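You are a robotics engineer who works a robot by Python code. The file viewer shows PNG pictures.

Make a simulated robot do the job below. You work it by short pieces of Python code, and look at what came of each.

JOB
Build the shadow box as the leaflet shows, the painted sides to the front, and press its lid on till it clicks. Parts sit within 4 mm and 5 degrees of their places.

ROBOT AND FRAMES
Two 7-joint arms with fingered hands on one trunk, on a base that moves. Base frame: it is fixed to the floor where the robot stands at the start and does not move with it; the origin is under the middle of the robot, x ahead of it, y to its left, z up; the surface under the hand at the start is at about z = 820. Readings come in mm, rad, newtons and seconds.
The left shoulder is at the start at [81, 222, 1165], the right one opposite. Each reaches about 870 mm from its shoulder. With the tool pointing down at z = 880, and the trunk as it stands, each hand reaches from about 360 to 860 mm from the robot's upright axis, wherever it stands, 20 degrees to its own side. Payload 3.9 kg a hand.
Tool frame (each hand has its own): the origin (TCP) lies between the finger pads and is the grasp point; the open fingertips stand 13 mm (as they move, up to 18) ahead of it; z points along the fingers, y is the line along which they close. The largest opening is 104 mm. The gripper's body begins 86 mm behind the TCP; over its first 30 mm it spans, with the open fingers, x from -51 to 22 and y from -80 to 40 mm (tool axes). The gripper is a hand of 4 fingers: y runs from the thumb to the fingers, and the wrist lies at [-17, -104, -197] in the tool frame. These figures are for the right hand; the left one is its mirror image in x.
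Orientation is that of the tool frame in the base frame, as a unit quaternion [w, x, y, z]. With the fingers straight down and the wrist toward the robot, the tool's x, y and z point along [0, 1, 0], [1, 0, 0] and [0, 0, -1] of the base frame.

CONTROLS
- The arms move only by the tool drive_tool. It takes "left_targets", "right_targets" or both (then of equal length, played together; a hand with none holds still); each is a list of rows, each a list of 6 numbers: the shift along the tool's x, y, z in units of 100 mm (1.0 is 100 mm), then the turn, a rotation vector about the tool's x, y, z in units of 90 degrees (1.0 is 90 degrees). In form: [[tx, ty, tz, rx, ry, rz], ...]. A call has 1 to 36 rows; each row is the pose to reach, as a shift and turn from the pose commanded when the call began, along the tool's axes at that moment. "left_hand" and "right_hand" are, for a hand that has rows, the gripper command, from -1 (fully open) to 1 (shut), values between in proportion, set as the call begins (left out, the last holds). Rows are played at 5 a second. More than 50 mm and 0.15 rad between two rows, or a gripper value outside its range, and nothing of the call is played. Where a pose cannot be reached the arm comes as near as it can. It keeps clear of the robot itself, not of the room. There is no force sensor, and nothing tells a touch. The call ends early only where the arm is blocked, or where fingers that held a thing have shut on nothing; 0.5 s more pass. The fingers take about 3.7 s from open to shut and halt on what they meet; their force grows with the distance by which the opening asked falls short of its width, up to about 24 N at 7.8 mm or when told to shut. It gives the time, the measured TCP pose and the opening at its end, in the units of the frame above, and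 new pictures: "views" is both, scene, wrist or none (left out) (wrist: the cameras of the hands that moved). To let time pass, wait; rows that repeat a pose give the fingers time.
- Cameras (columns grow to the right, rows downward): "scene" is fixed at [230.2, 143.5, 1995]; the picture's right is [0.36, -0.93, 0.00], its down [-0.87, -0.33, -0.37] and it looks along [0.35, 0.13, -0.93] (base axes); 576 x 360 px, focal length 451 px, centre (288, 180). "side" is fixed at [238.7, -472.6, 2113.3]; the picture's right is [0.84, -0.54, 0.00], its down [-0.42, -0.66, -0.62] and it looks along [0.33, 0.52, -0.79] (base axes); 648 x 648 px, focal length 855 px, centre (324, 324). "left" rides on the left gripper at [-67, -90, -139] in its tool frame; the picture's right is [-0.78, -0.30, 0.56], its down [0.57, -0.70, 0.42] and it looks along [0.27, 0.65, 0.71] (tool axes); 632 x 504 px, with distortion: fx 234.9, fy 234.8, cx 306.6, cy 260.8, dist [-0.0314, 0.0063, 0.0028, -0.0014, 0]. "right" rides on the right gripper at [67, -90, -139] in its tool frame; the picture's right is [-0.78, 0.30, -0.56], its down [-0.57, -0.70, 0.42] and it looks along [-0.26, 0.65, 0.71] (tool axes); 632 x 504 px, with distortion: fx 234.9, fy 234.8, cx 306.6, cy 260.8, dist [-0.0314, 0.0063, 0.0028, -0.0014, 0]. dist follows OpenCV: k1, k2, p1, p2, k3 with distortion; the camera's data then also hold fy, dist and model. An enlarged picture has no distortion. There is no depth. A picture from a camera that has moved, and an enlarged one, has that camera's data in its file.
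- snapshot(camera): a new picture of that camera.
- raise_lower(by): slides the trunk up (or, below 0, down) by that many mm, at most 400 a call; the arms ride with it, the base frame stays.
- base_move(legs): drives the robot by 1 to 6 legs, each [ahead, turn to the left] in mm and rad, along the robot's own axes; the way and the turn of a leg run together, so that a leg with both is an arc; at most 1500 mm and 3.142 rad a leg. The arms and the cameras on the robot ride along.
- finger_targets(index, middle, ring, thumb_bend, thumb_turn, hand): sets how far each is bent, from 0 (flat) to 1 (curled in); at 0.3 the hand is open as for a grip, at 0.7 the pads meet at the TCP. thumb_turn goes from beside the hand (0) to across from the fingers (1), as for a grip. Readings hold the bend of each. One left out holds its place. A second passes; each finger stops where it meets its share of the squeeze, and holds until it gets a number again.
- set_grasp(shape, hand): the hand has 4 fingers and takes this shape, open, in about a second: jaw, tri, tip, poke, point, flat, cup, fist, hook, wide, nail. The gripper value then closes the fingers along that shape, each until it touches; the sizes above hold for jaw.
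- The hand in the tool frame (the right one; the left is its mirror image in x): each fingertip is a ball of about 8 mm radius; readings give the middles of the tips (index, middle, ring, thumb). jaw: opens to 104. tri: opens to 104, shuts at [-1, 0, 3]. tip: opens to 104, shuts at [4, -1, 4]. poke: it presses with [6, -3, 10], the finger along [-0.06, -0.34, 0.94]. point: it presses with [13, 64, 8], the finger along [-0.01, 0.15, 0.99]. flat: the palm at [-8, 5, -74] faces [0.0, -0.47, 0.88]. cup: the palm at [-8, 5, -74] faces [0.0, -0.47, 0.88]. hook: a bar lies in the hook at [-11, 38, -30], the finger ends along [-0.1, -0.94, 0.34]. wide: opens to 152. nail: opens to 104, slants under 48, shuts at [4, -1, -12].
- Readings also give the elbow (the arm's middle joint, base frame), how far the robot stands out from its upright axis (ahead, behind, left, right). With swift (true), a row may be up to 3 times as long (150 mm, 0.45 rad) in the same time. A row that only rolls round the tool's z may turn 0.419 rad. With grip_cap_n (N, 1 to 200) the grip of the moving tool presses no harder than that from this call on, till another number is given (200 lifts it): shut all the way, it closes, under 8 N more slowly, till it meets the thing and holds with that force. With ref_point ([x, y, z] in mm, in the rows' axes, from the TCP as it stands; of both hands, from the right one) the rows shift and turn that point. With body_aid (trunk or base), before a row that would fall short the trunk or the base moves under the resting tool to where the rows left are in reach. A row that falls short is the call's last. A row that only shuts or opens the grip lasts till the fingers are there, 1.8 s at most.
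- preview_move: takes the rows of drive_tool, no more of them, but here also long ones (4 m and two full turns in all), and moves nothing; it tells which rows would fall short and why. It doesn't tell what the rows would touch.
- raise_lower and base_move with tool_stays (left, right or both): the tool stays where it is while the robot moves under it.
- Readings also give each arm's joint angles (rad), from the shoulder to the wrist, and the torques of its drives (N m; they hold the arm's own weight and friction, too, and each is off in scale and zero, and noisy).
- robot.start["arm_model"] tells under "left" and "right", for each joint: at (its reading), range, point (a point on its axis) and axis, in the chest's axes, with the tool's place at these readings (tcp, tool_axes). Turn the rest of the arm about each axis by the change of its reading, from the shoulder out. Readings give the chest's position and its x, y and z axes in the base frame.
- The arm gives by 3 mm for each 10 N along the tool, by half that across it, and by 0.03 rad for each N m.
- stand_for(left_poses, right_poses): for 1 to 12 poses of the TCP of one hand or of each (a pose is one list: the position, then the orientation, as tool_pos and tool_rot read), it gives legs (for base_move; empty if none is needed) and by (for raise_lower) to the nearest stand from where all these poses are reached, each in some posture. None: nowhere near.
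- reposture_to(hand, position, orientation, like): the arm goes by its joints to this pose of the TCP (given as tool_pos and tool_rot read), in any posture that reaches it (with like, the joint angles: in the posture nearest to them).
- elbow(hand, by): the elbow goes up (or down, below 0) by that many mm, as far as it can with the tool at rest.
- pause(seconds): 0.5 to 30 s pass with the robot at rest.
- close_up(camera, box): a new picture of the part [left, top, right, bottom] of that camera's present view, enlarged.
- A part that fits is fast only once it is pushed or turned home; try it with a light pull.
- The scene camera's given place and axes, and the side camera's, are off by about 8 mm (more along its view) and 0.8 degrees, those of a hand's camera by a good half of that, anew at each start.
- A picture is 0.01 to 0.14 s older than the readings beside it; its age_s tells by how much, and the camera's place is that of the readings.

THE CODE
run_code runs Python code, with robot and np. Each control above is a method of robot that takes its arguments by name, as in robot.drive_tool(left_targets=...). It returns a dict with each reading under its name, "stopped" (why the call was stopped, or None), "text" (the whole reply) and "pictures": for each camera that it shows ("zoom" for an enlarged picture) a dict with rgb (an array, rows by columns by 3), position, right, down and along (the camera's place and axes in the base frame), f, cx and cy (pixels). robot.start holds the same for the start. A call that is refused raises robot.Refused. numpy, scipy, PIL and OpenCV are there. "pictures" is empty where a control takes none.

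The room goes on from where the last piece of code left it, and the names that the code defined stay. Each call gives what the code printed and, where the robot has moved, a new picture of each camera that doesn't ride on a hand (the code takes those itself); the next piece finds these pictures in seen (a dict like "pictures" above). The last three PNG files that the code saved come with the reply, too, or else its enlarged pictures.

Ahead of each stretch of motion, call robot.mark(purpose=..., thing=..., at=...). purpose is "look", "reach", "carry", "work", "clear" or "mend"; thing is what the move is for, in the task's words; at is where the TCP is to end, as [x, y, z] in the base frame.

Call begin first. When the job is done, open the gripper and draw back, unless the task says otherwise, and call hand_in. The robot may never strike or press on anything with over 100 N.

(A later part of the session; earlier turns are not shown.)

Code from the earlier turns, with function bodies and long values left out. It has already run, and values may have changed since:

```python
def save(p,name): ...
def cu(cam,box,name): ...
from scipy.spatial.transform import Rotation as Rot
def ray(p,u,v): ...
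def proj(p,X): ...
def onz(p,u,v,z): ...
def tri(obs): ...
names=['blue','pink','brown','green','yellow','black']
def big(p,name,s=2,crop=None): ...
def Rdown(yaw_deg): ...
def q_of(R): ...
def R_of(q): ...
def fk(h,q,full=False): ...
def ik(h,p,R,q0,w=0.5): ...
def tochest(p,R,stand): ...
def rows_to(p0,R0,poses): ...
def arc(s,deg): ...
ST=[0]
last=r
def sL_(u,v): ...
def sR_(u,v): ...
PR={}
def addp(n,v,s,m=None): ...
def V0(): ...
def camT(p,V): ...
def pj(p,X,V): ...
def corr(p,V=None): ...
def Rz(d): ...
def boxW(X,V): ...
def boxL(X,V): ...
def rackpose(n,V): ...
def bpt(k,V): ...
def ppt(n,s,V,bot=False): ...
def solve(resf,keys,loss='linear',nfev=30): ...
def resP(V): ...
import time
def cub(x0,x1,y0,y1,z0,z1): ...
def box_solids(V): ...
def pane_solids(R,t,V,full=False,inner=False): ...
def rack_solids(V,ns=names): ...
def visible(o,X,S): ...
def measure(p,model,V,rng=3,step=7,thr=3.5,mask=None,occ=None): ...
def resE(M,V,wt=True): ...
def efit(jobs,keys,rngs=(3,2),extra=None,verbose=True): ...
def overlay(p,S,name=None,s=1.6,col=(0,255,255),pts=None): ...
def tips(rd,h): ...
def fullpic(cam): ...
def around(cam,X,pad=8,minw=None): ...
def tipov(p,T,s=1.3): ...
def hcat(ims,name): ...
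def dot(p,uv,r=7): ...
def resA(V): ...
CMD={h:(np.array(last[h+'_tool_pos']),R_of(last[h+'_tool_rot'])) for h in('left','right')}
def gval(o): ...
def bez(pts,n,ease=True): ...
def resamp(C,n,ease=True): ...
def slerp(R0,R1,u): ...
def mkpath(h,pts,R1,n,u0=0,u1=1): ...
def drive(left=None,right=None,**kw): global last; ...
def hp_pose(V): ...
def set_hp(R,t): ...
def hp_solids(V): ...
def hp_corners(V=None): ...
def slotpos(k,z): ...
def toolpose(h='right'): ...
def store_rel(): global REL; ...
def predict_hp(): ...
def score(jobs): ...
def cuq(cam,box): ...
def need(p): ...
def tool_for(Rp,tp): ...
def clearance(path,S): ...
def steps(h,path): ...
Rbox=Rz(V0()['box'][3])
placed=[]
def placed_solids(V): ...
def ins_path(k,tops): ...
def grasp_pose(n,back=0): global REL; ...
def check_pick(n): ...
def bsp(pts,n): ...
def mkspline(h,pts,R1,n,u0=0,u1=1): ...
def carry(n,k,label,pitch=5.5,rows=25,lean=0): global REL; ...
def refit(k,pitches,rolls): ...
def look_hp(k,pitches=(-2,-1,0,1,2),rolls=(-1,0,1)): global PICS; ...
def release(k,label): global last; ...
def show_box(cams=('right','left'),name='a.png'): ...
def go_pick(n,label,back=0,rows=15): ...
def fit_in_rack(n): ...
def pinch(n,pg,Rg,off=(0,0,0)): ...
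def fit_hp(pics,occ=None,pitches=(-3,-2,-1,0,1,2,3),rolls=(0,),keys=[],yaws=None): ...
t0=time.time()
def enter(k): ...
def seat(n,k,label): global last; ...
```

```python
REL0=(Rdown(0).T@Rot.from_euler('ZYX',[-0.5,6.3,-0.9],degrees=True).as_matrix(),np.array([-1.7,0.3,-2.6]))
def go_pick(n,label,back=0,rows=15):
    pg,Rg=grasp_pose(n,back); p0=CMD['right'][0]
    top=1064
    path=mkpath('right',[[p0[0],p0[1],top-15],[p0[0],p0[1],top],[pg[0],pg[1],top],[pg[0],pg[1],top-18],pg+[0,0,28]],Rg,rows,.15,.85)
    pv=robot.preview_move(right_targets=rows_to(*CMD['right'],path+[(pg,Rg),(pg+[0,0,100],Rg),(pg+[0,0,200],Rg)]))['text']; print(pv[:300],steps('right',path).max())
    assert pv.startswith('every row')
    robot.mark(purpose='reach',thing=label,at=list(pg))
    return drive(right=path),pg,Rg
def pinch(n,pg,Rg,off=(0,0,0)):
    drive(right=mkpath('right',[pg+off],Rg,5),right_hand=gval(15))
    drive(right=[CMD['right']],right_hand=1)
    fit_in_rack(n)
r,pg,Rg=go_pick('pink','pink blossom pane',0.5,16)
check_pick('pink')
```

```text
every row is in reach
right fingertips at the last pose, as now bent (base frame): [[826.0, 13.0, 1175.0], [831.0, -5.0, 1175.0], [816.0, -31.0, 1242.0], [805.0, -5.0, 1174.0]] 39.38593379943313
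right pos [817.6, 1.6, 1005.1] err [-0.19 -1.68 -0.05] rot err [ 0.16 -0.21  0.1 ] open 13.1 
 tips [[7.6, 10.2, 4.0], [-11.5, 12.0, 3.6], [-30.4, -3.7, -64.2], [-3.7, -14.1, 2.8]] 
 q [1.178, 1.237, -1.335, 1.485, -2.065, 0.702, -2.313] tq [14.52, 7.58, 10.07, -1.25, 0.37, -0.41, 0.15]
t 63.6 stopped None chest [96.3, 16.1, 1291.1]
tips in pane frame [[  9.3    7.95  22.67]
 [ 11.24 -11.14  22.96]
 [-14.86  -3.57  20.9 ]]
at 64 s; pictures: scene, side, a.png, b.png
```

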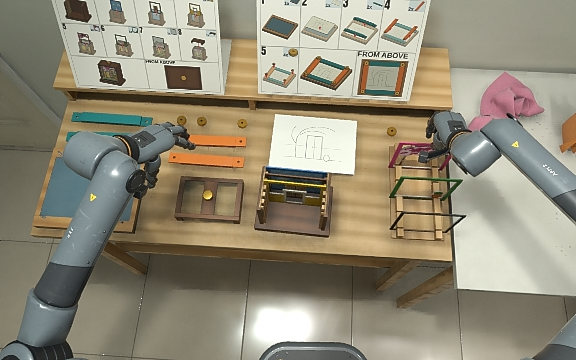

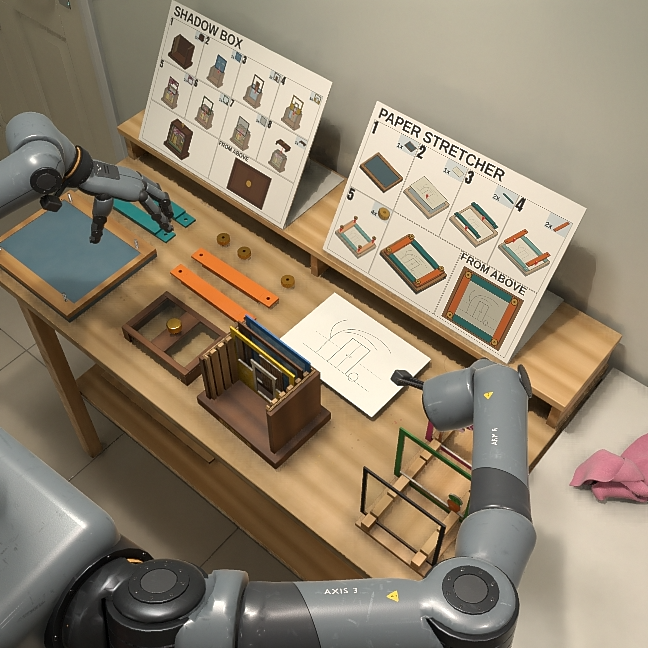

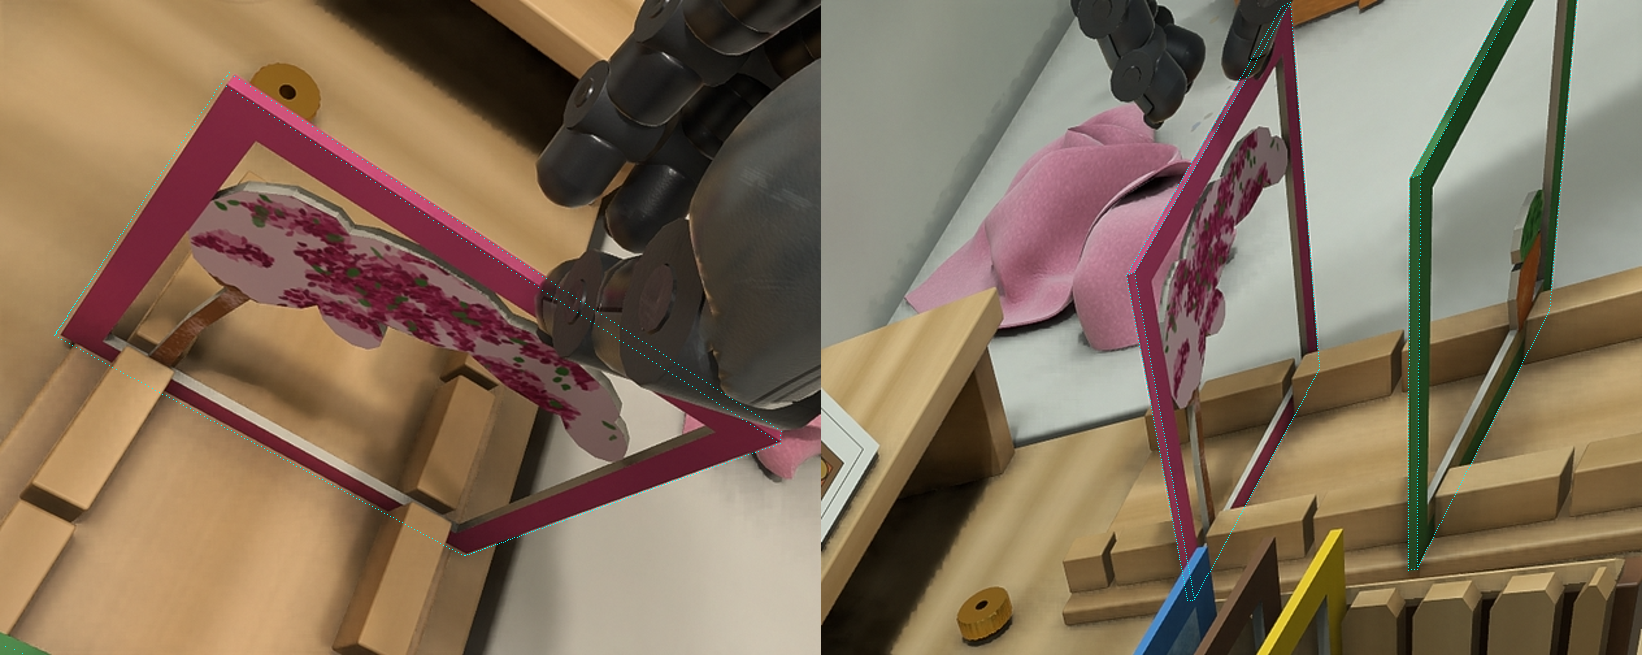

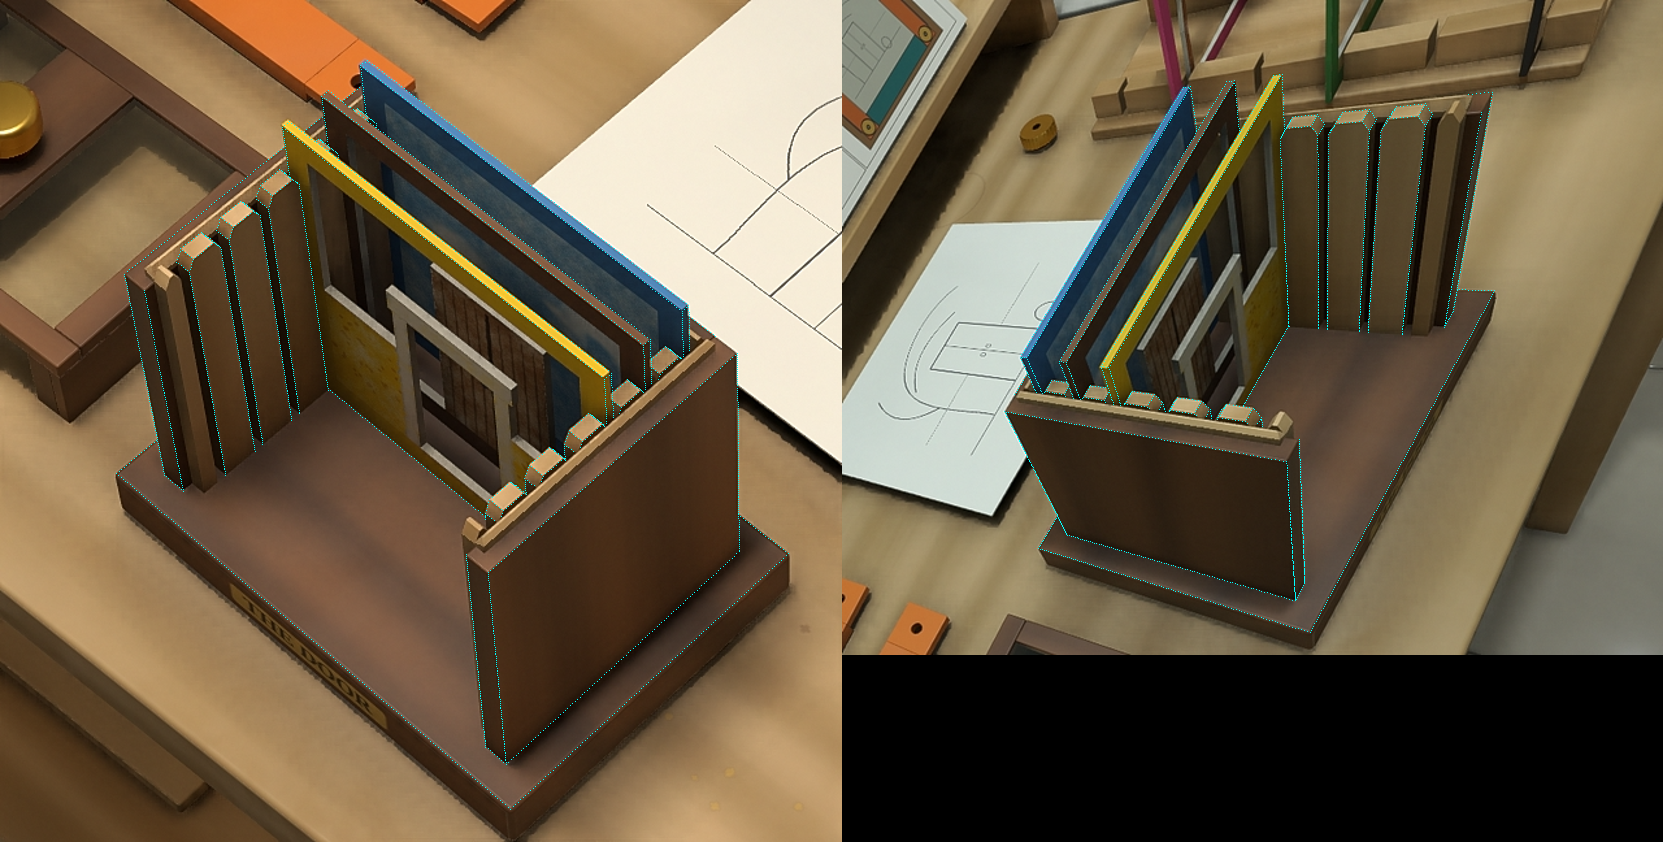

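```python
def pinch(n,pg,Rg,off=(0,0,0)):
    drive(right=mkpath('right',[pg+off],Rg,5),right_hand=gval(18))
    drive(right=[CMD['right']],right_hand=1)
    fit_in_rack(n)
pinch('pink',pg,Rg,(0,0,0))
```

```text
right pos [817.0, 2.1, 978.5] err [-0.79 -1.18  1.35] rot err [ 0.16 -0.21  0.1 ] open 19.4 
 tips [[7.5, 17.4, 4.5], [-10.7, 16.9, 4.4], [-30.2, -7.0, -54.0], [0.2, -18.5, 2.3]] 
 q [1.145, 1.203, -1.346, 1.454, -2.114, 0.665, -2.281] tq [14.33, 7.59, 9.43, -1.33, 0.32, -0.45, 0.09]
t 64.8 stopped None chest [96.3, 16.2, 1291.1]
right pos [817.0, 2.2, 978.2] err [-0.79 -1.08  1.05] rot err [ 0.16 -0.21  0.1 ] open 0.1 
 tips [[6.2, 4.9, 3.2], [-10.1, 3.5, 2.9], [-30.0, -7.5, -58.8], [-0.8, -9.1, 1.5]] 
 q [1.143, 1.201, -1.346, 1.452, -2.114, 0.663, -2.281] tq [14.8, 8.33, 10.13, -1.32, 0.42, -0.4, 0.12]
t 66.5 stopped None chest [96.2, 16.2, 1291.1]
scores [(285, 17.0, 0.4, -0.0), (283, 17.0, 0.4, -0.0), (283, 17.0, 0.4, -0.0), (283, 17.0, 0.4, -0.0), (283, 17.0, 0.4, -0.0), (283, 17.0, 0.4, -0.0)]
[('left', 158, 0.15), ('scene', 143, 0.14)]
pane [816.68   0.98 980.66  17.     0.42  -0.01] sd [0.16 0.17 0.22 0.06 0.05 0.1 ]
[('right', 200, 0.09), ('left', 162, 0.16), ('scene', 145, 0.14)]
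in hand: top centre [-1.78 -1.37 -3.73] ypr [-0.89  6.71 -0.96]
[816.68   0.99 980.68  17.01   0.41  -0.02] [-0.21  0.46 -0.23 -0.03 -0.01  0.01] tips in pane frame [[ 5.83  7.4  -4.96]
 [ 4.68 -8.93 -5.1 ]
 [-8.15  0.15 -5.08]]
at 67 s; pictures: scene, side, a.png
```

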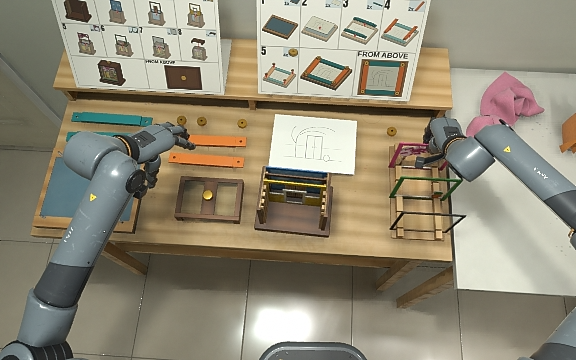

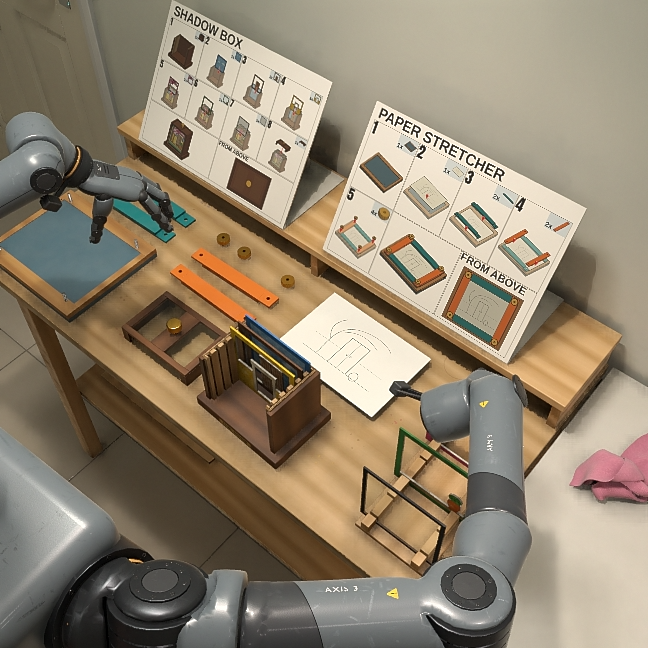

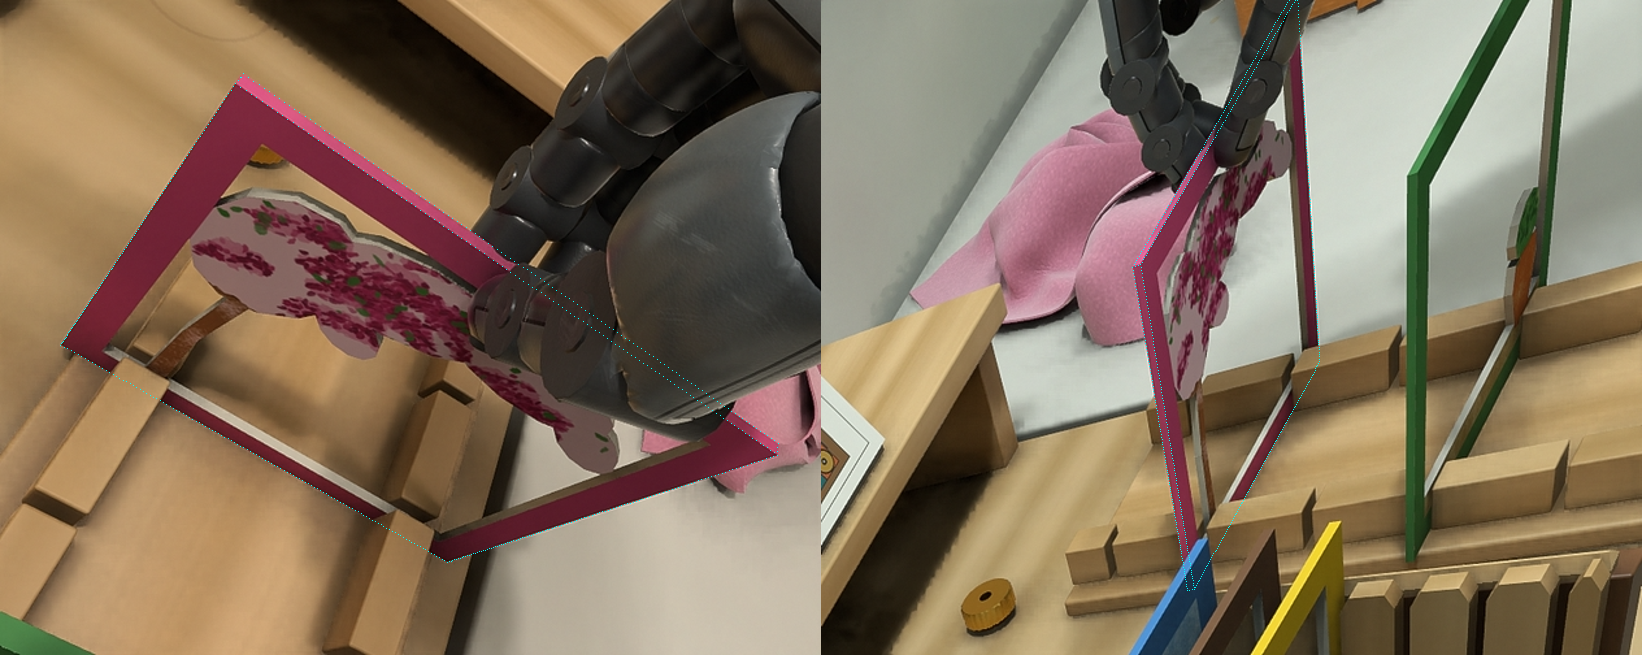

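```python
def carry(n,k,label,pitch=6.7,rows=25,lean=0,yaw=None):
    global REL
    e=Rot.from_matrix(Rdown(0)@REL[0]).as_euler('ZYX',degrees=True); e[1]=pitch
    if yaw is not None: e[0]=yaw
    REL=(Rdown(0).T@Rot.from_euler('ZYX',e,degrees=True).as_matrix(),REL[1])
    pt,Rt=tool_for(Rbox,slotpos(k,1135)); p0=CMD['right'][0]; d=-Rz(17.4)[:,0]*lean; top=1178
    path=mkspline('right',[p0+d+[0,0,40],p0+d+[0,0,110],[p0[0]+d[0],p0[1]+d[1],top],[pt[0],pt[1],top],pt+[0,0,15],pt],Rt,rows,.35,.85)
    V=V0(); cl=clearance(path,rack_solids(V,[m for m in names if m not in placed+[n]])+box_solids(V)+placed_solids(V))
    print('clear',np.round(cl),'max step',steps('right',path).max())
    pv=robot.preview_move(right_targets=rows_to(*CMD['right'],path+ins_path(k,[1100,1050,1003])))['text']; print(pv[:500])
    assert cl.min()>10 and pv.startswith('every row')
    robot.mark(purpose='carry',thing=label,at=list(slotpos(k,1001)))
    r=drive(right=path); assert not r['stopped']
    look_hp(k,(-2,-.7,.7,2))
carry('pink',3,'pink blossom pane',rows=26,yaw=-2.5)
```

```text
clear [86. 86. 86. 86. 86. 86. 86. 86. 86. 80. 67. 54. 51. 43. 39. 39. 39. 38. 36. 34. 32. 25. 16. 16. 16. 14.] max step 34.20652494675435
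every row is in reach
right fingertips at the last pose, as now bent (base frame): [[582.0, 283.0, 998.0], [587.0, 265.0, 998.0], [575.0, 241.0, 1058.0], [570.0, 272.0, 997.0]]
right pos [578.7, 274.7, 1133.0] err [-0.36 -0.69  1.52] rot err [-0.24  0.2  -0.02] open 0.0 
 tips [[6.2, 4.9, 3.2], [-11.7, 3.8, 2.8], [-29.9, -4.6, -65.0], [-0.8, -9.1, 1.5]] 
 q [1.648, 0.63, -1.309, 1.698, -2.164, 1.464, -1.639] tq [14.73, 5.24, 9.68, -2.04, -0.26, -0.07, 0.0]
t 72.1 stopped None chest [96.3, 16.7, 1292.5]
scores [(338, 13.7, 0.6, -1.3), (338, 13.7, 0.6, -1.3), (338, 13.7, 0.6, -1.3), (337, 13.7, 0.6, -1.3), (337, 13.7, 0.6, -1.3), (337, 13.7, 0.6, -1.3)]
[('left', 151, 0.23), ('side', 174, 0.31), ('scene', 73, 0.42)]
pane [ 578.02  272.96 1134.35   13.73    0.61   -1.32] sd [0.09 0.15 0.14 0.04 0.04 0.1 ]
3 cams [ -0.35  71.11  18.04  -2.77 -78.29  21.48]
[('right', 303, 0.28), ('right', 177, 0.14), ('left', 151, 0.17), ('side', 175, 0.36), ('scene', 72, 0.51), ('left', 223, 0.16), ('side', 365, 0.14), ('scene', 246, 0.35)]
cam noise [ 0.2   1.39 -0.08 -0.05 -0.16 -0.02] pane [ 578.04  272.93 1134.39   13.73    0.63   -1.28]
in hand: top centre [-2.02 -1.34 -3.12] ypr [-3.46  7.31 -2.36]
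corners in slot frame (TL,TR,BL,BR)
 [[  1.32  74.47 167.11]
 [ -1.11 -74.93 170.45]
 [ -0.38  71.17  18.12]
 [ -2.81 -78.24  21.47]]
at 72 s; pictures: scene, side, a.png
```

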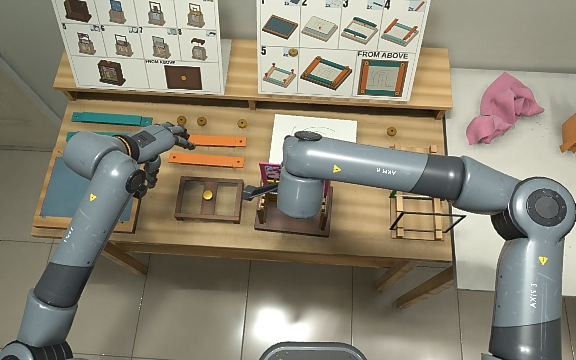

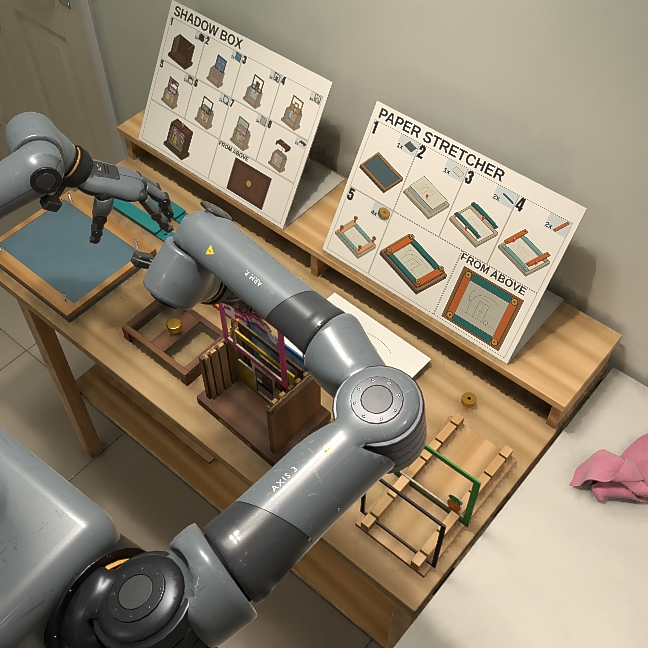

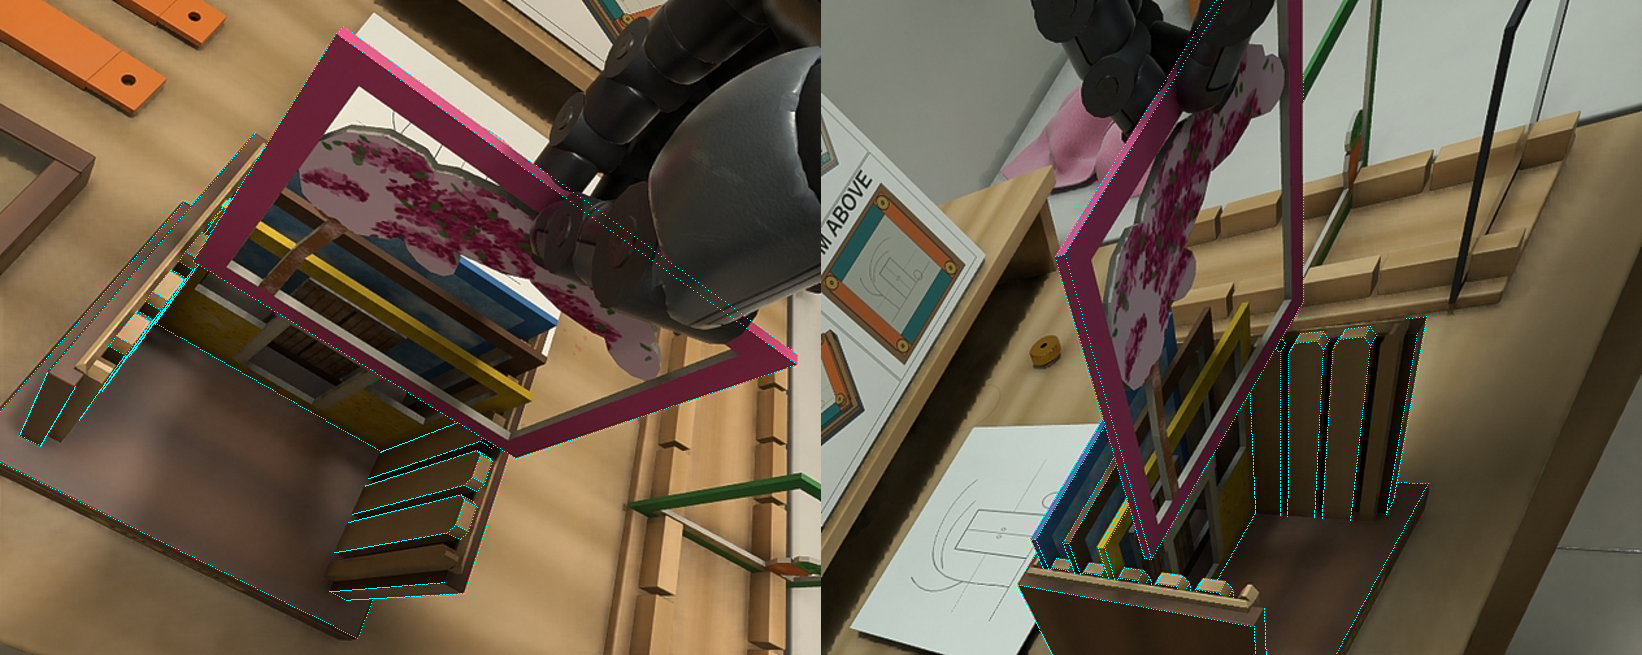

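```python
enter(3)
```

```text
right pos [577.4, 273.5, 1088.8] err [-1.48 -2.18  0.65] rot err [ 0.02  0.08 -0.21] open 0.0 
 tips [[6.2, 4.9, 3.2], [-11.7, 3.8, 2.8], [-29.9, -4.6, -65.0], [-0.8, -9.1, 1.5]] 
 q [1.587, 0.623, -1.365, 1.731, -2.255, 1.398, -1.567] tq [14.24, 5.85, 9.9, -1.21, -0.26, -0.07, 0.06]
t 74.6 stopped None chest [96.3, 16.8, 1292.5]
scores [(277, 14.5, -0.2, 0.1), (276, 14.5, -0.2, 0.1), (276, 14.5, -0.2, 0.1), (274, 14.5, -0.2, 0.1), (274, 14.5, -0.2, 0.2), (273, 14.5, -0.2, 0.2)]
[('left', 150, 0.39), ('side', 132, 0.24), ('scene', 64, 0.29)]
pane [ 577.5   272.32 1090.66   14.49   -0.19    0.18] sd [0.09 0.16 0.18 0.05 0.04 0.12]
3 cams [  0.16  74.53 -23.74  -0.31 -74.93 -24.23]
[('right', 344, 0.3), ('right', 170, 0.14), ('left', 150, 0.3), ('side', 130, 0.19), ('scene', 63, 0.37), ('left', 229, 0.17), ('side', 382, 0.16), ('scene', 147, 0.42)]
cam noise [ 0.17  0.65 -1.03 -0.08  0.   -0.17] pane [ 577.53  272.4  1090.73   14.51   -0.15    0.14]
in hand: top centre [-2.61 -1.94 -2.94] ypr [-3.62  7.15 -2.24]
corners in slot frame (TL,TR,BL,BR)
 [[ -0.31  74.12 125.3 ]
 [ -0.74 -75.34 124.93]
 [  0.09  74.49 -23.73]
 [ -0.34 -74.97 -24.1 ]]
at 75 s; pictures: scene, side, a.png
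```

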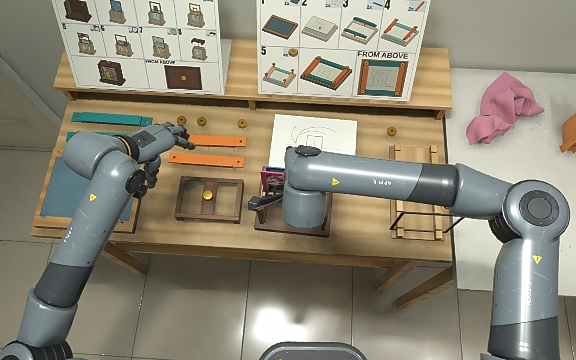

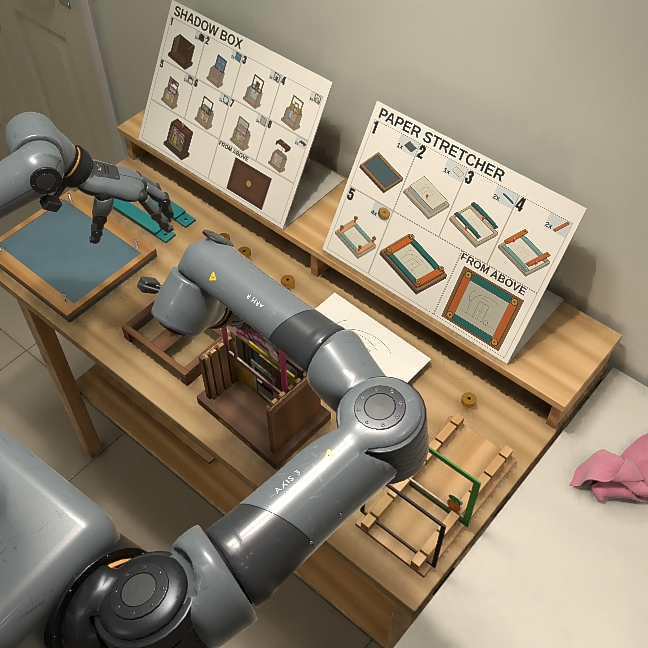

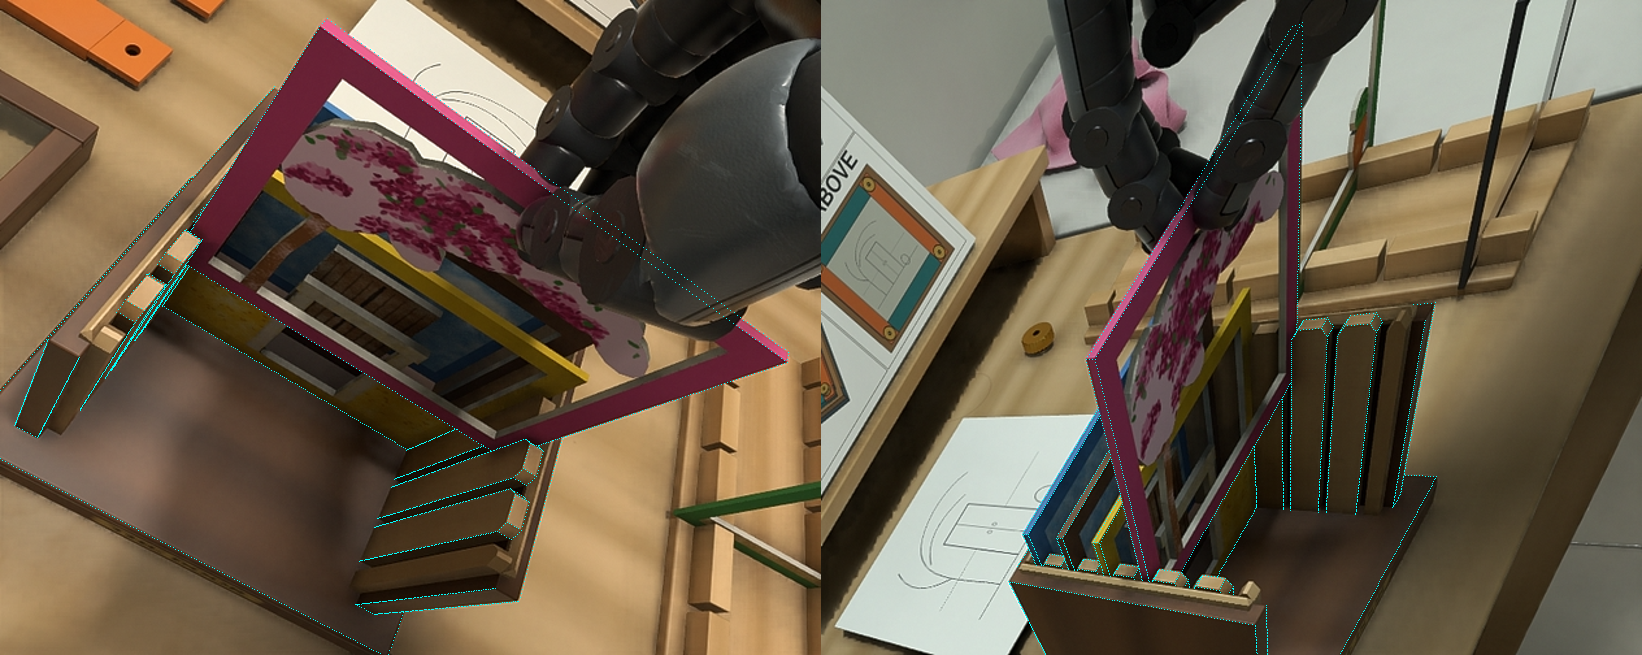

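```python
seat('pink',3,'pink blossom pane')
```

```text
right pos [579.0, 274.8, 1000.7] err [-0.22 -1.6  -1.01] rot err [ 0.2  -0.03 -0.37] open 0.0 
 tips [[6.2, 4.9, 3.2], [-10.9, 4.6, 4.3], [-29.9, -4.6, -65.0], [0.3, -7.9, 2.2]] 
 q [1.484, 0.539, -1.478, 1.672, -2.403, 1.312, -1.471] tq [14.73, 4.08, 9.54, -0.35, -0.43, 0.04, 0.11]
t 76.9 stopped None chest [96.2, 16.8, 1292.4]
0.7003846153846154 78.2 None [0.7, 0.71, 1.0, 0.65, 1.0] [[6.8, 5.2, 4.4], [-11.2, 4.8, 2.1], [-29.9, -4.6, -65.0], [-1.7, -13.1, 1.9]] [579.4, 274.9, 1000.7]
at 78 s; pictures: scene, side, a.png
```

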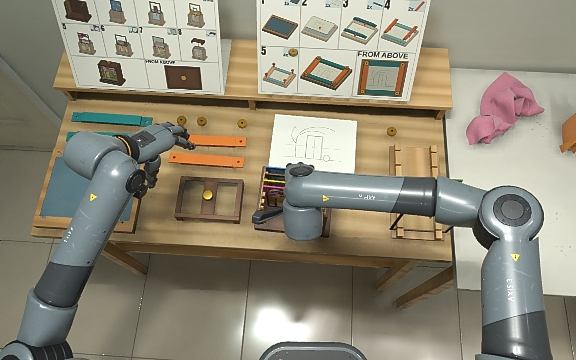

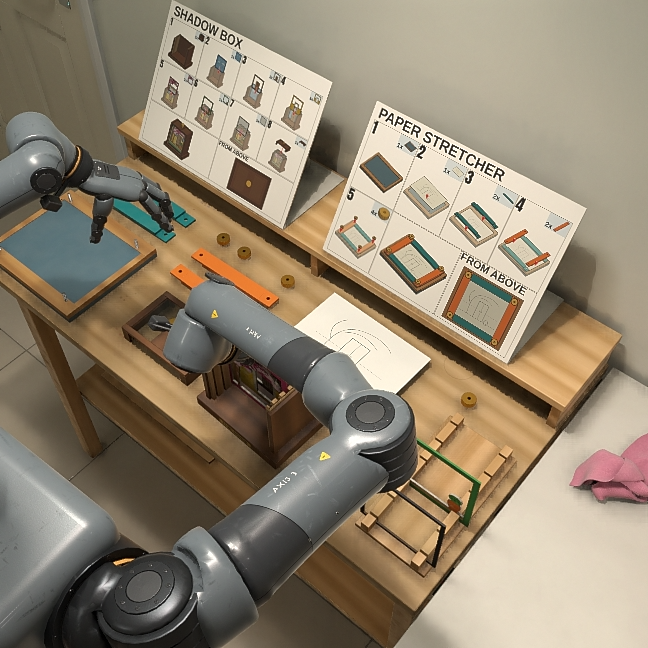

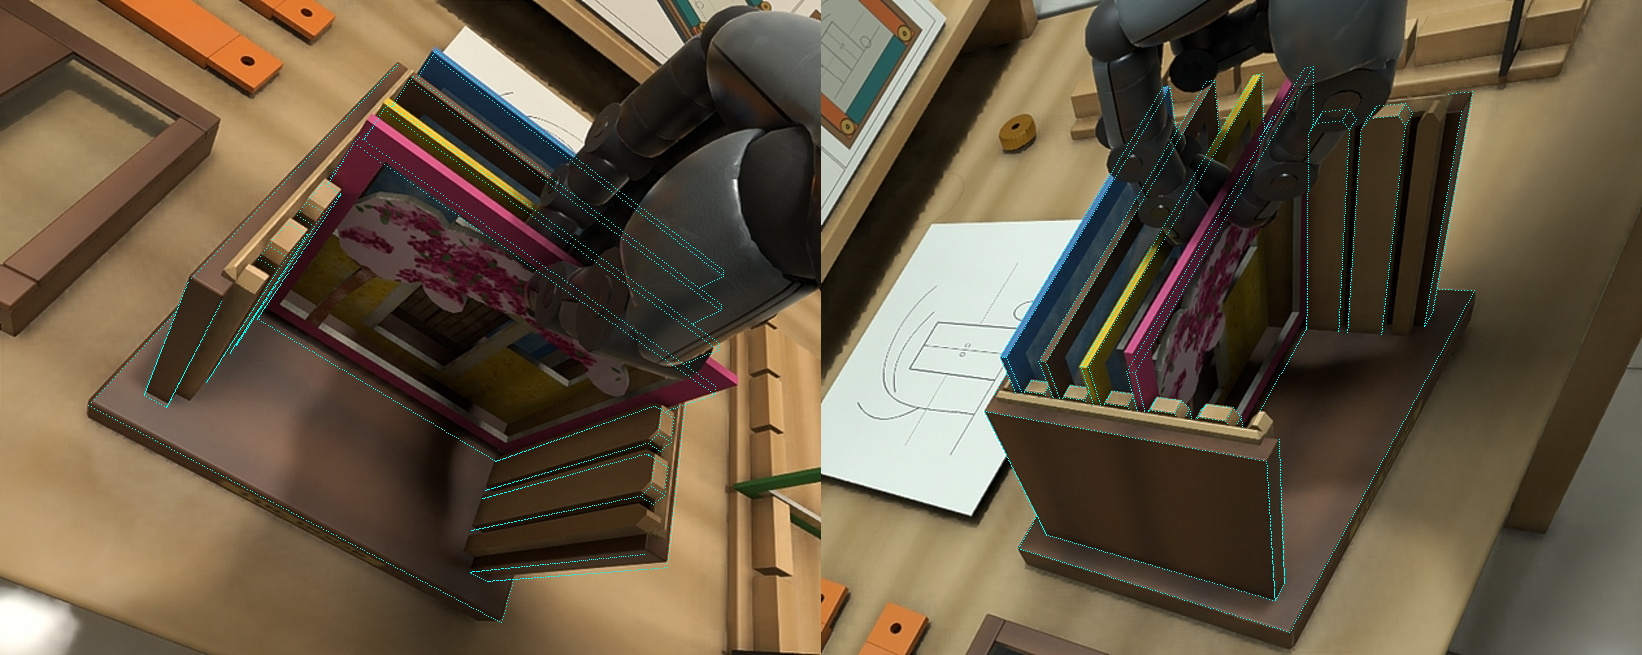

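```python
r=robot.finger_targets(index=.683,middle=.683,thumb_bend=0.64,hand='right'); last=r; ST[0]+=1
print(r['time'],r['stopped'],r['right_bend'],r['right_fingertips'],r['right_tool_pos']); show_box()
```

```text
79.3 None [0.68, 0.68, 1.0, 0.65, 1.0] [[7.1, 9.8, 4.7], [-11.0, 9.5, 3.7], [-29.9, -4.6, -65.0], [-2.6, -15.9, 3.1]] [578.6, 274.8, 1001.0]
at 79 s; pictures: scene, side, a.png
```

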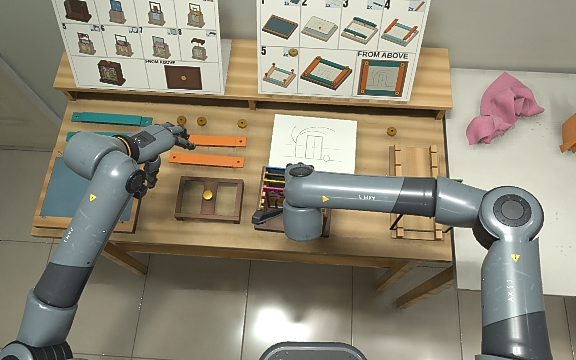

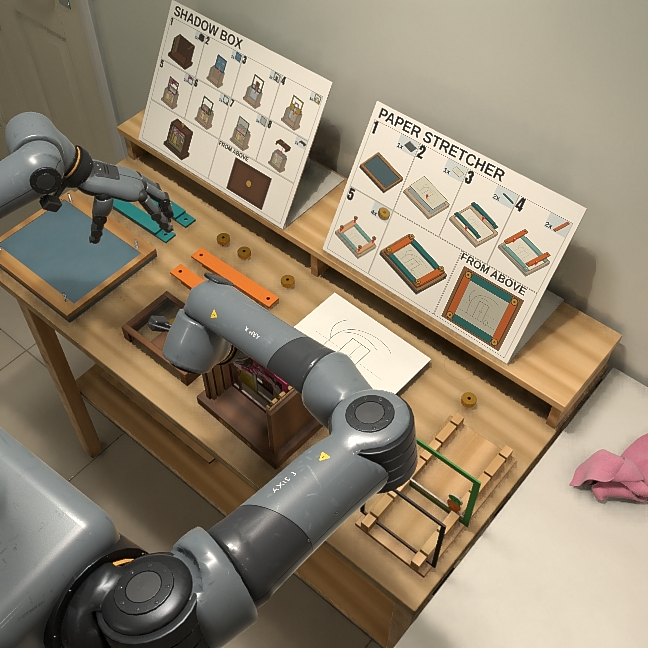

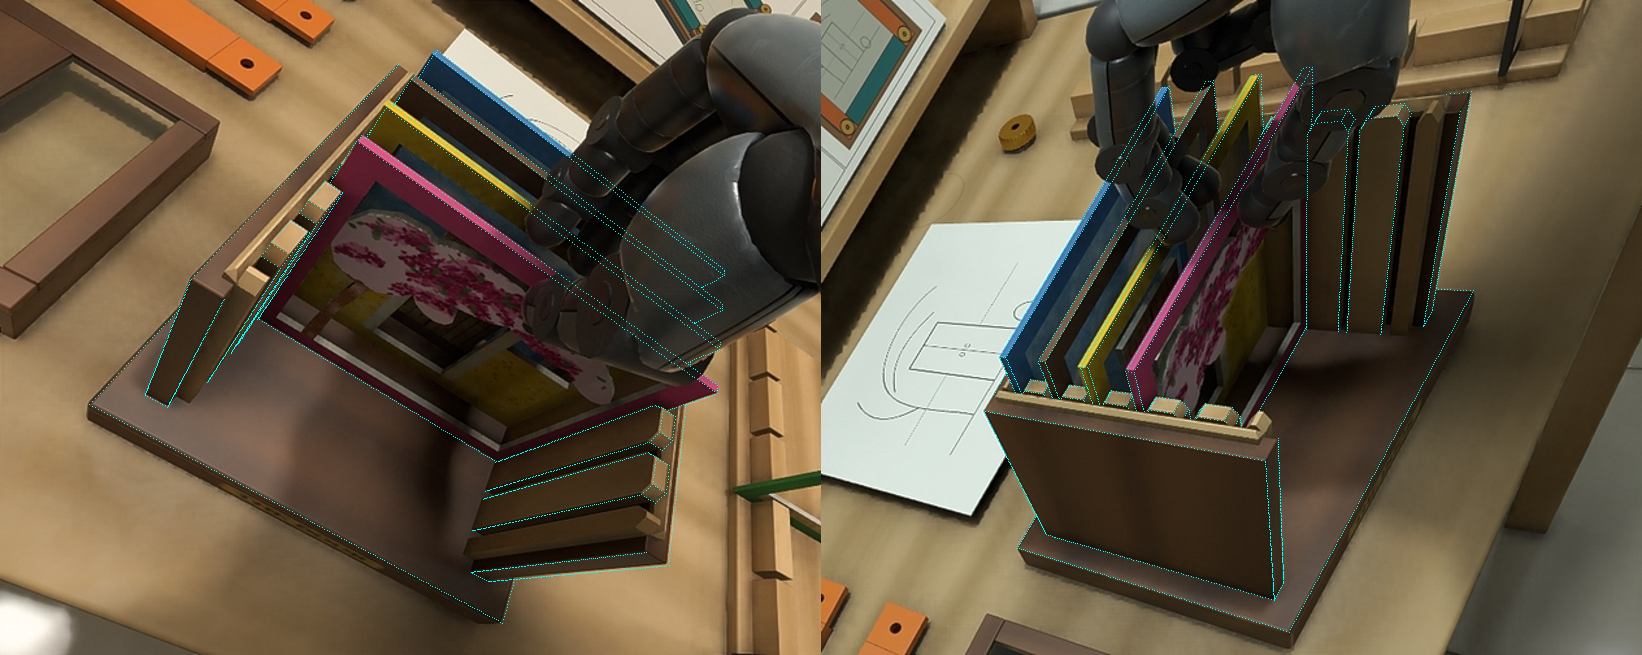

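```python
def seat(n,k,label):
    global last
    r=drive(right=ins_path(k,[1087,1078,1066,1052,1038,1026,1016,1009,1005.5,1004.3]))
    assert not r['stopped']
    T=np.array(r['right_fingertips']); f=min(0.683,0.679-(T[:2,1].mean()-7.5)/200)
    robot.mark(purpose='clear',thing=label,at=list(CMD['right'][0]+[0,0,40]))
    r=robot.finger_targets(index=f,middle=f,thumb_bend=0.64,hand='right'); last=r; ST[0]+=1
    print(f,r['time'],r['stopped'],r['right_bend'],r['right_fingertips'],r['right_tool_pos'])
    placed.append(n); show_box()
REL0=(Rdown(0).T@Rot.from_euler('ZYX',[-1.0,6.6,-1.0],degrees=True).as_matrix(),np.array([-1.8,-0.3,-2.9]))
r,pg,Rg=go_pick('green','green pot pane',0,15)
check_pick('green')
```

```text
every row is in reach
right fingertips at the last pose, as now bent (base frame): [[737.0, -14.0, 1175.0], [743.0, -32.0, 1175.0], [728.0, -58.0, 1242.0], [715.0, -33.0, 1173.0]] 40.30165928900578
right pos [729.1, -26.2, 1005.7] err [-0.88 -2.13  0.77] rot err [0.23 0.18 0.04] open 13.0 
 tips [[7.1, 9.8, 4.7], [-11.0, 9.5, 3.7], [-29.9, -4.6, -65.0], [-2.6, -15.9, 3.1]] 
 q [1.269, 1.468, -1.508, 1.885, -2.236, 0.707, -2.0] tq [12.67, 6.6, 9.79, -1.35, 0.09, -0.18, 0.08]
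t 82.6 stopped None chest [96.3, 15.9, 1295.2]
tips in pane frame [[  9.26   7.44  22.54]
 [  9.17 -10.68  23.13]
 [-16.28  -2.69  21.02]]
at 83 s; pictures: scene, side, a.png, b.png
```

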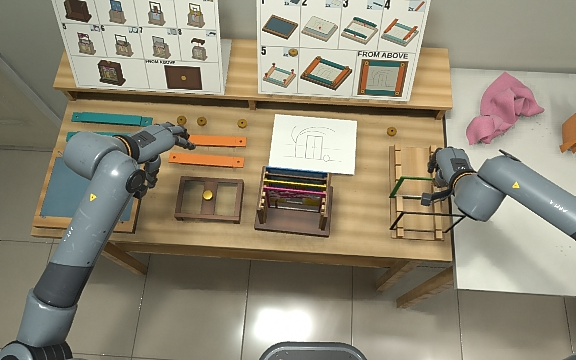

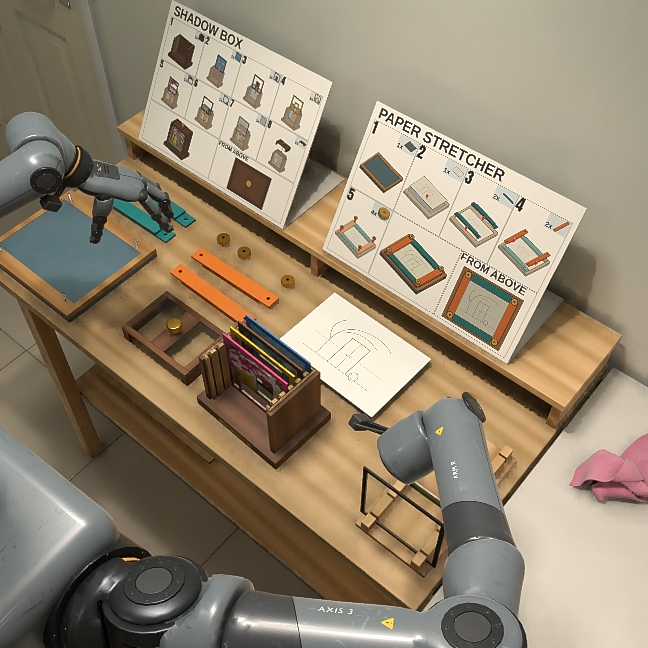

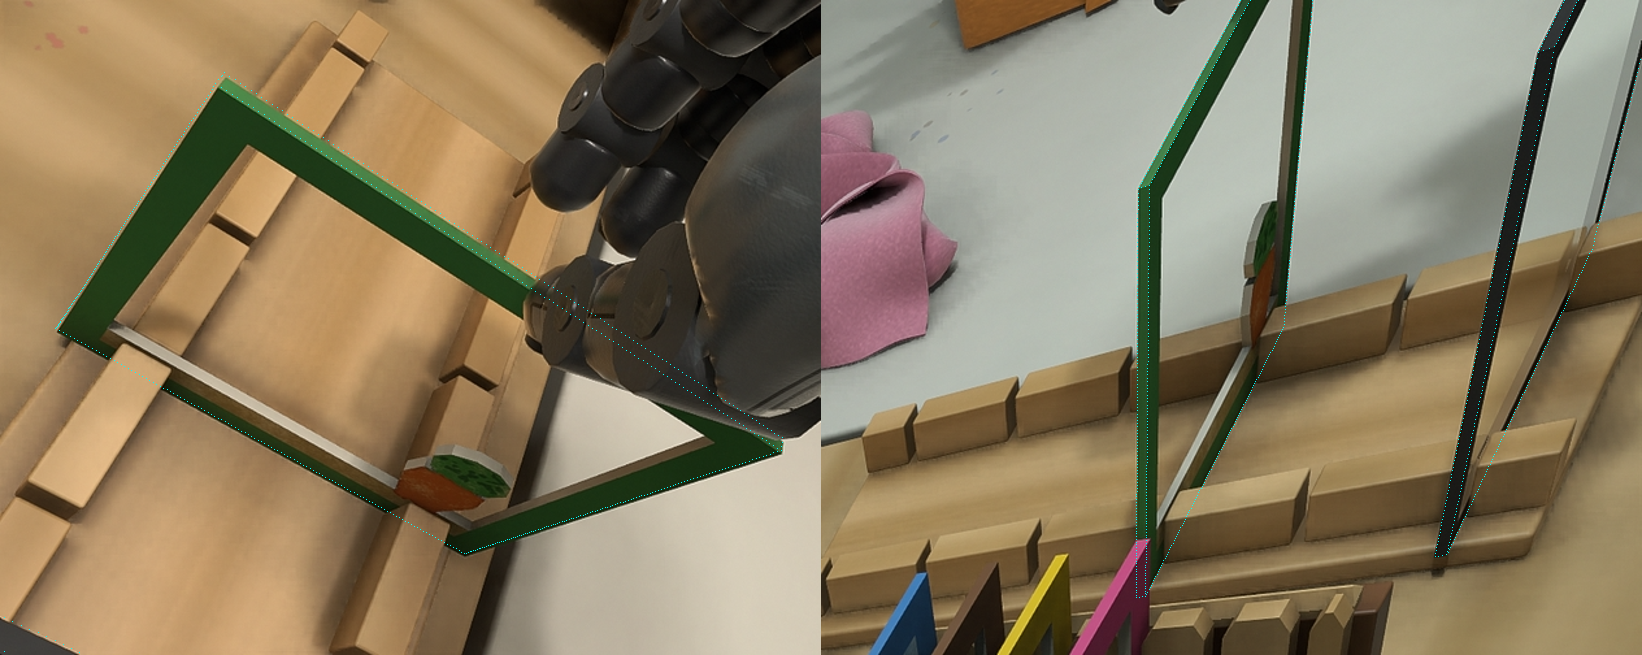

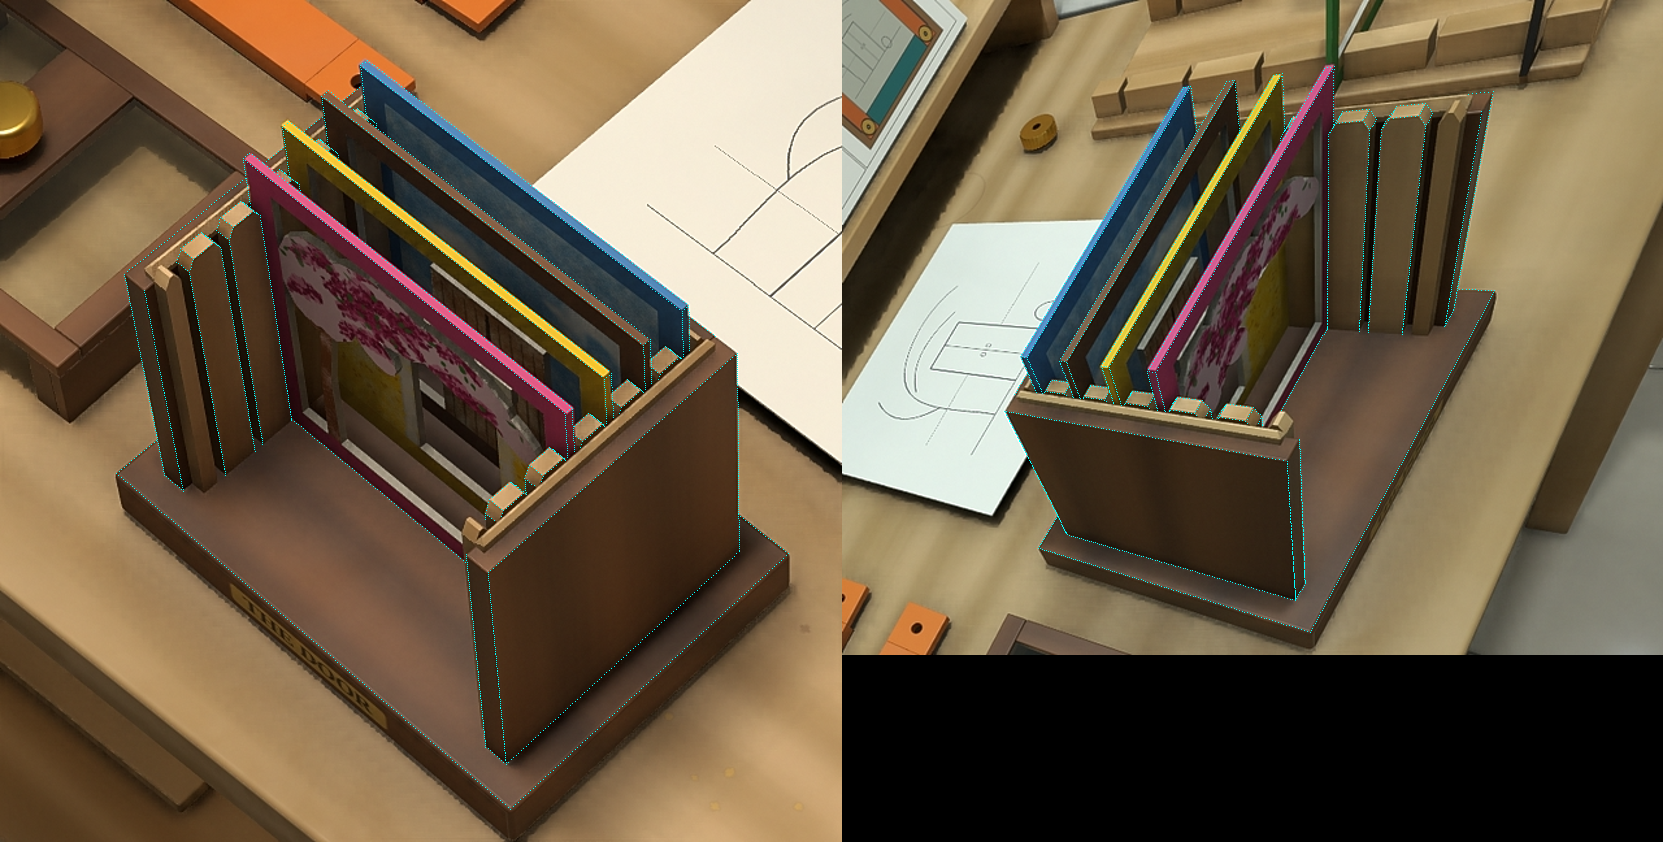

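```python
pinch('green',pg,Rg,(0,0,0))
```

```text
right pos [729.4, -24.6, 978.6] err [-0.58 -0.53  1.67] rot err [0.23 0.18 0.04] open 18.2 
 tips [[8.4, 17.4, 3.7], [-11.2, 16.4, 4.0], [-29.3, -7.1, -53.3], [-0.2, -17.9, 3.4]] 
 q [1.218, 1.422, -1.511, 1.857, -2.321, 0.688, -1.939] tq [12.01, 6.8, 9.42, -1.5, 0.0, -0.25, 0.06]
t 84.1 stopped None chest [96.2, 15.8, 1295.2]
right pos [729.8, -24.5, 978.3] err [-0.18 -0.43  1.37] rot err [ 0.1  -0.    0.03] open 0.2 
 tips [[6.9, 6.4, 3.8], [-10.8, 5.2, 2.7], [-30.6, -7.1, -57.8], [0.4, -8.9, 2.4]] 
 q [1.218, 1.421, -1.511, 1.857, -2.321, 0.686, -1.941] tq [12.09, 6.41, 8.85, -1.11, 0.06, -0.25, 0.06]
t 85.6 stopped None chest [96.3, 15.8, 1295.2]
scores [(280, 17.0, -0.1, -0.5), (280, 17.0, -0.1, -0.5), (279, 17.0, -0.1, -0.5), (279, 17.0, -0.1, -0.5), (279, 17.0, -0.1, -0.5), (279, 17.0, -0.1, -0.5)]
[('left', 173, 0.12), ('scene', 136, 0.16)]
pane [729.95 -26.26 980.44  16.98  -0.06  -0.52] sd [0.15 0.19 0.24 0.04 0.05 0.12]
[('right', 203, 0.1), ('left', 174, 0.11), ('scene', 136, 0.18)]
in hand: top centre [-2.06 -0.31 -3.55] ypr [-1.4   6.54 -1.51]
[729.97 -26.31 980.39  16.99  -0.05  -0.47] [ 0.7   0.79 -0.58 -0.04  0.02 -0.03] tips in pane frame [[ 6.99  8.93 -4.94]
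 [ 6.11 -8.81 -4.43]
 [-8.21  2.07 -5.47]]
at 86 s; pictures: scene, side, a.png
```

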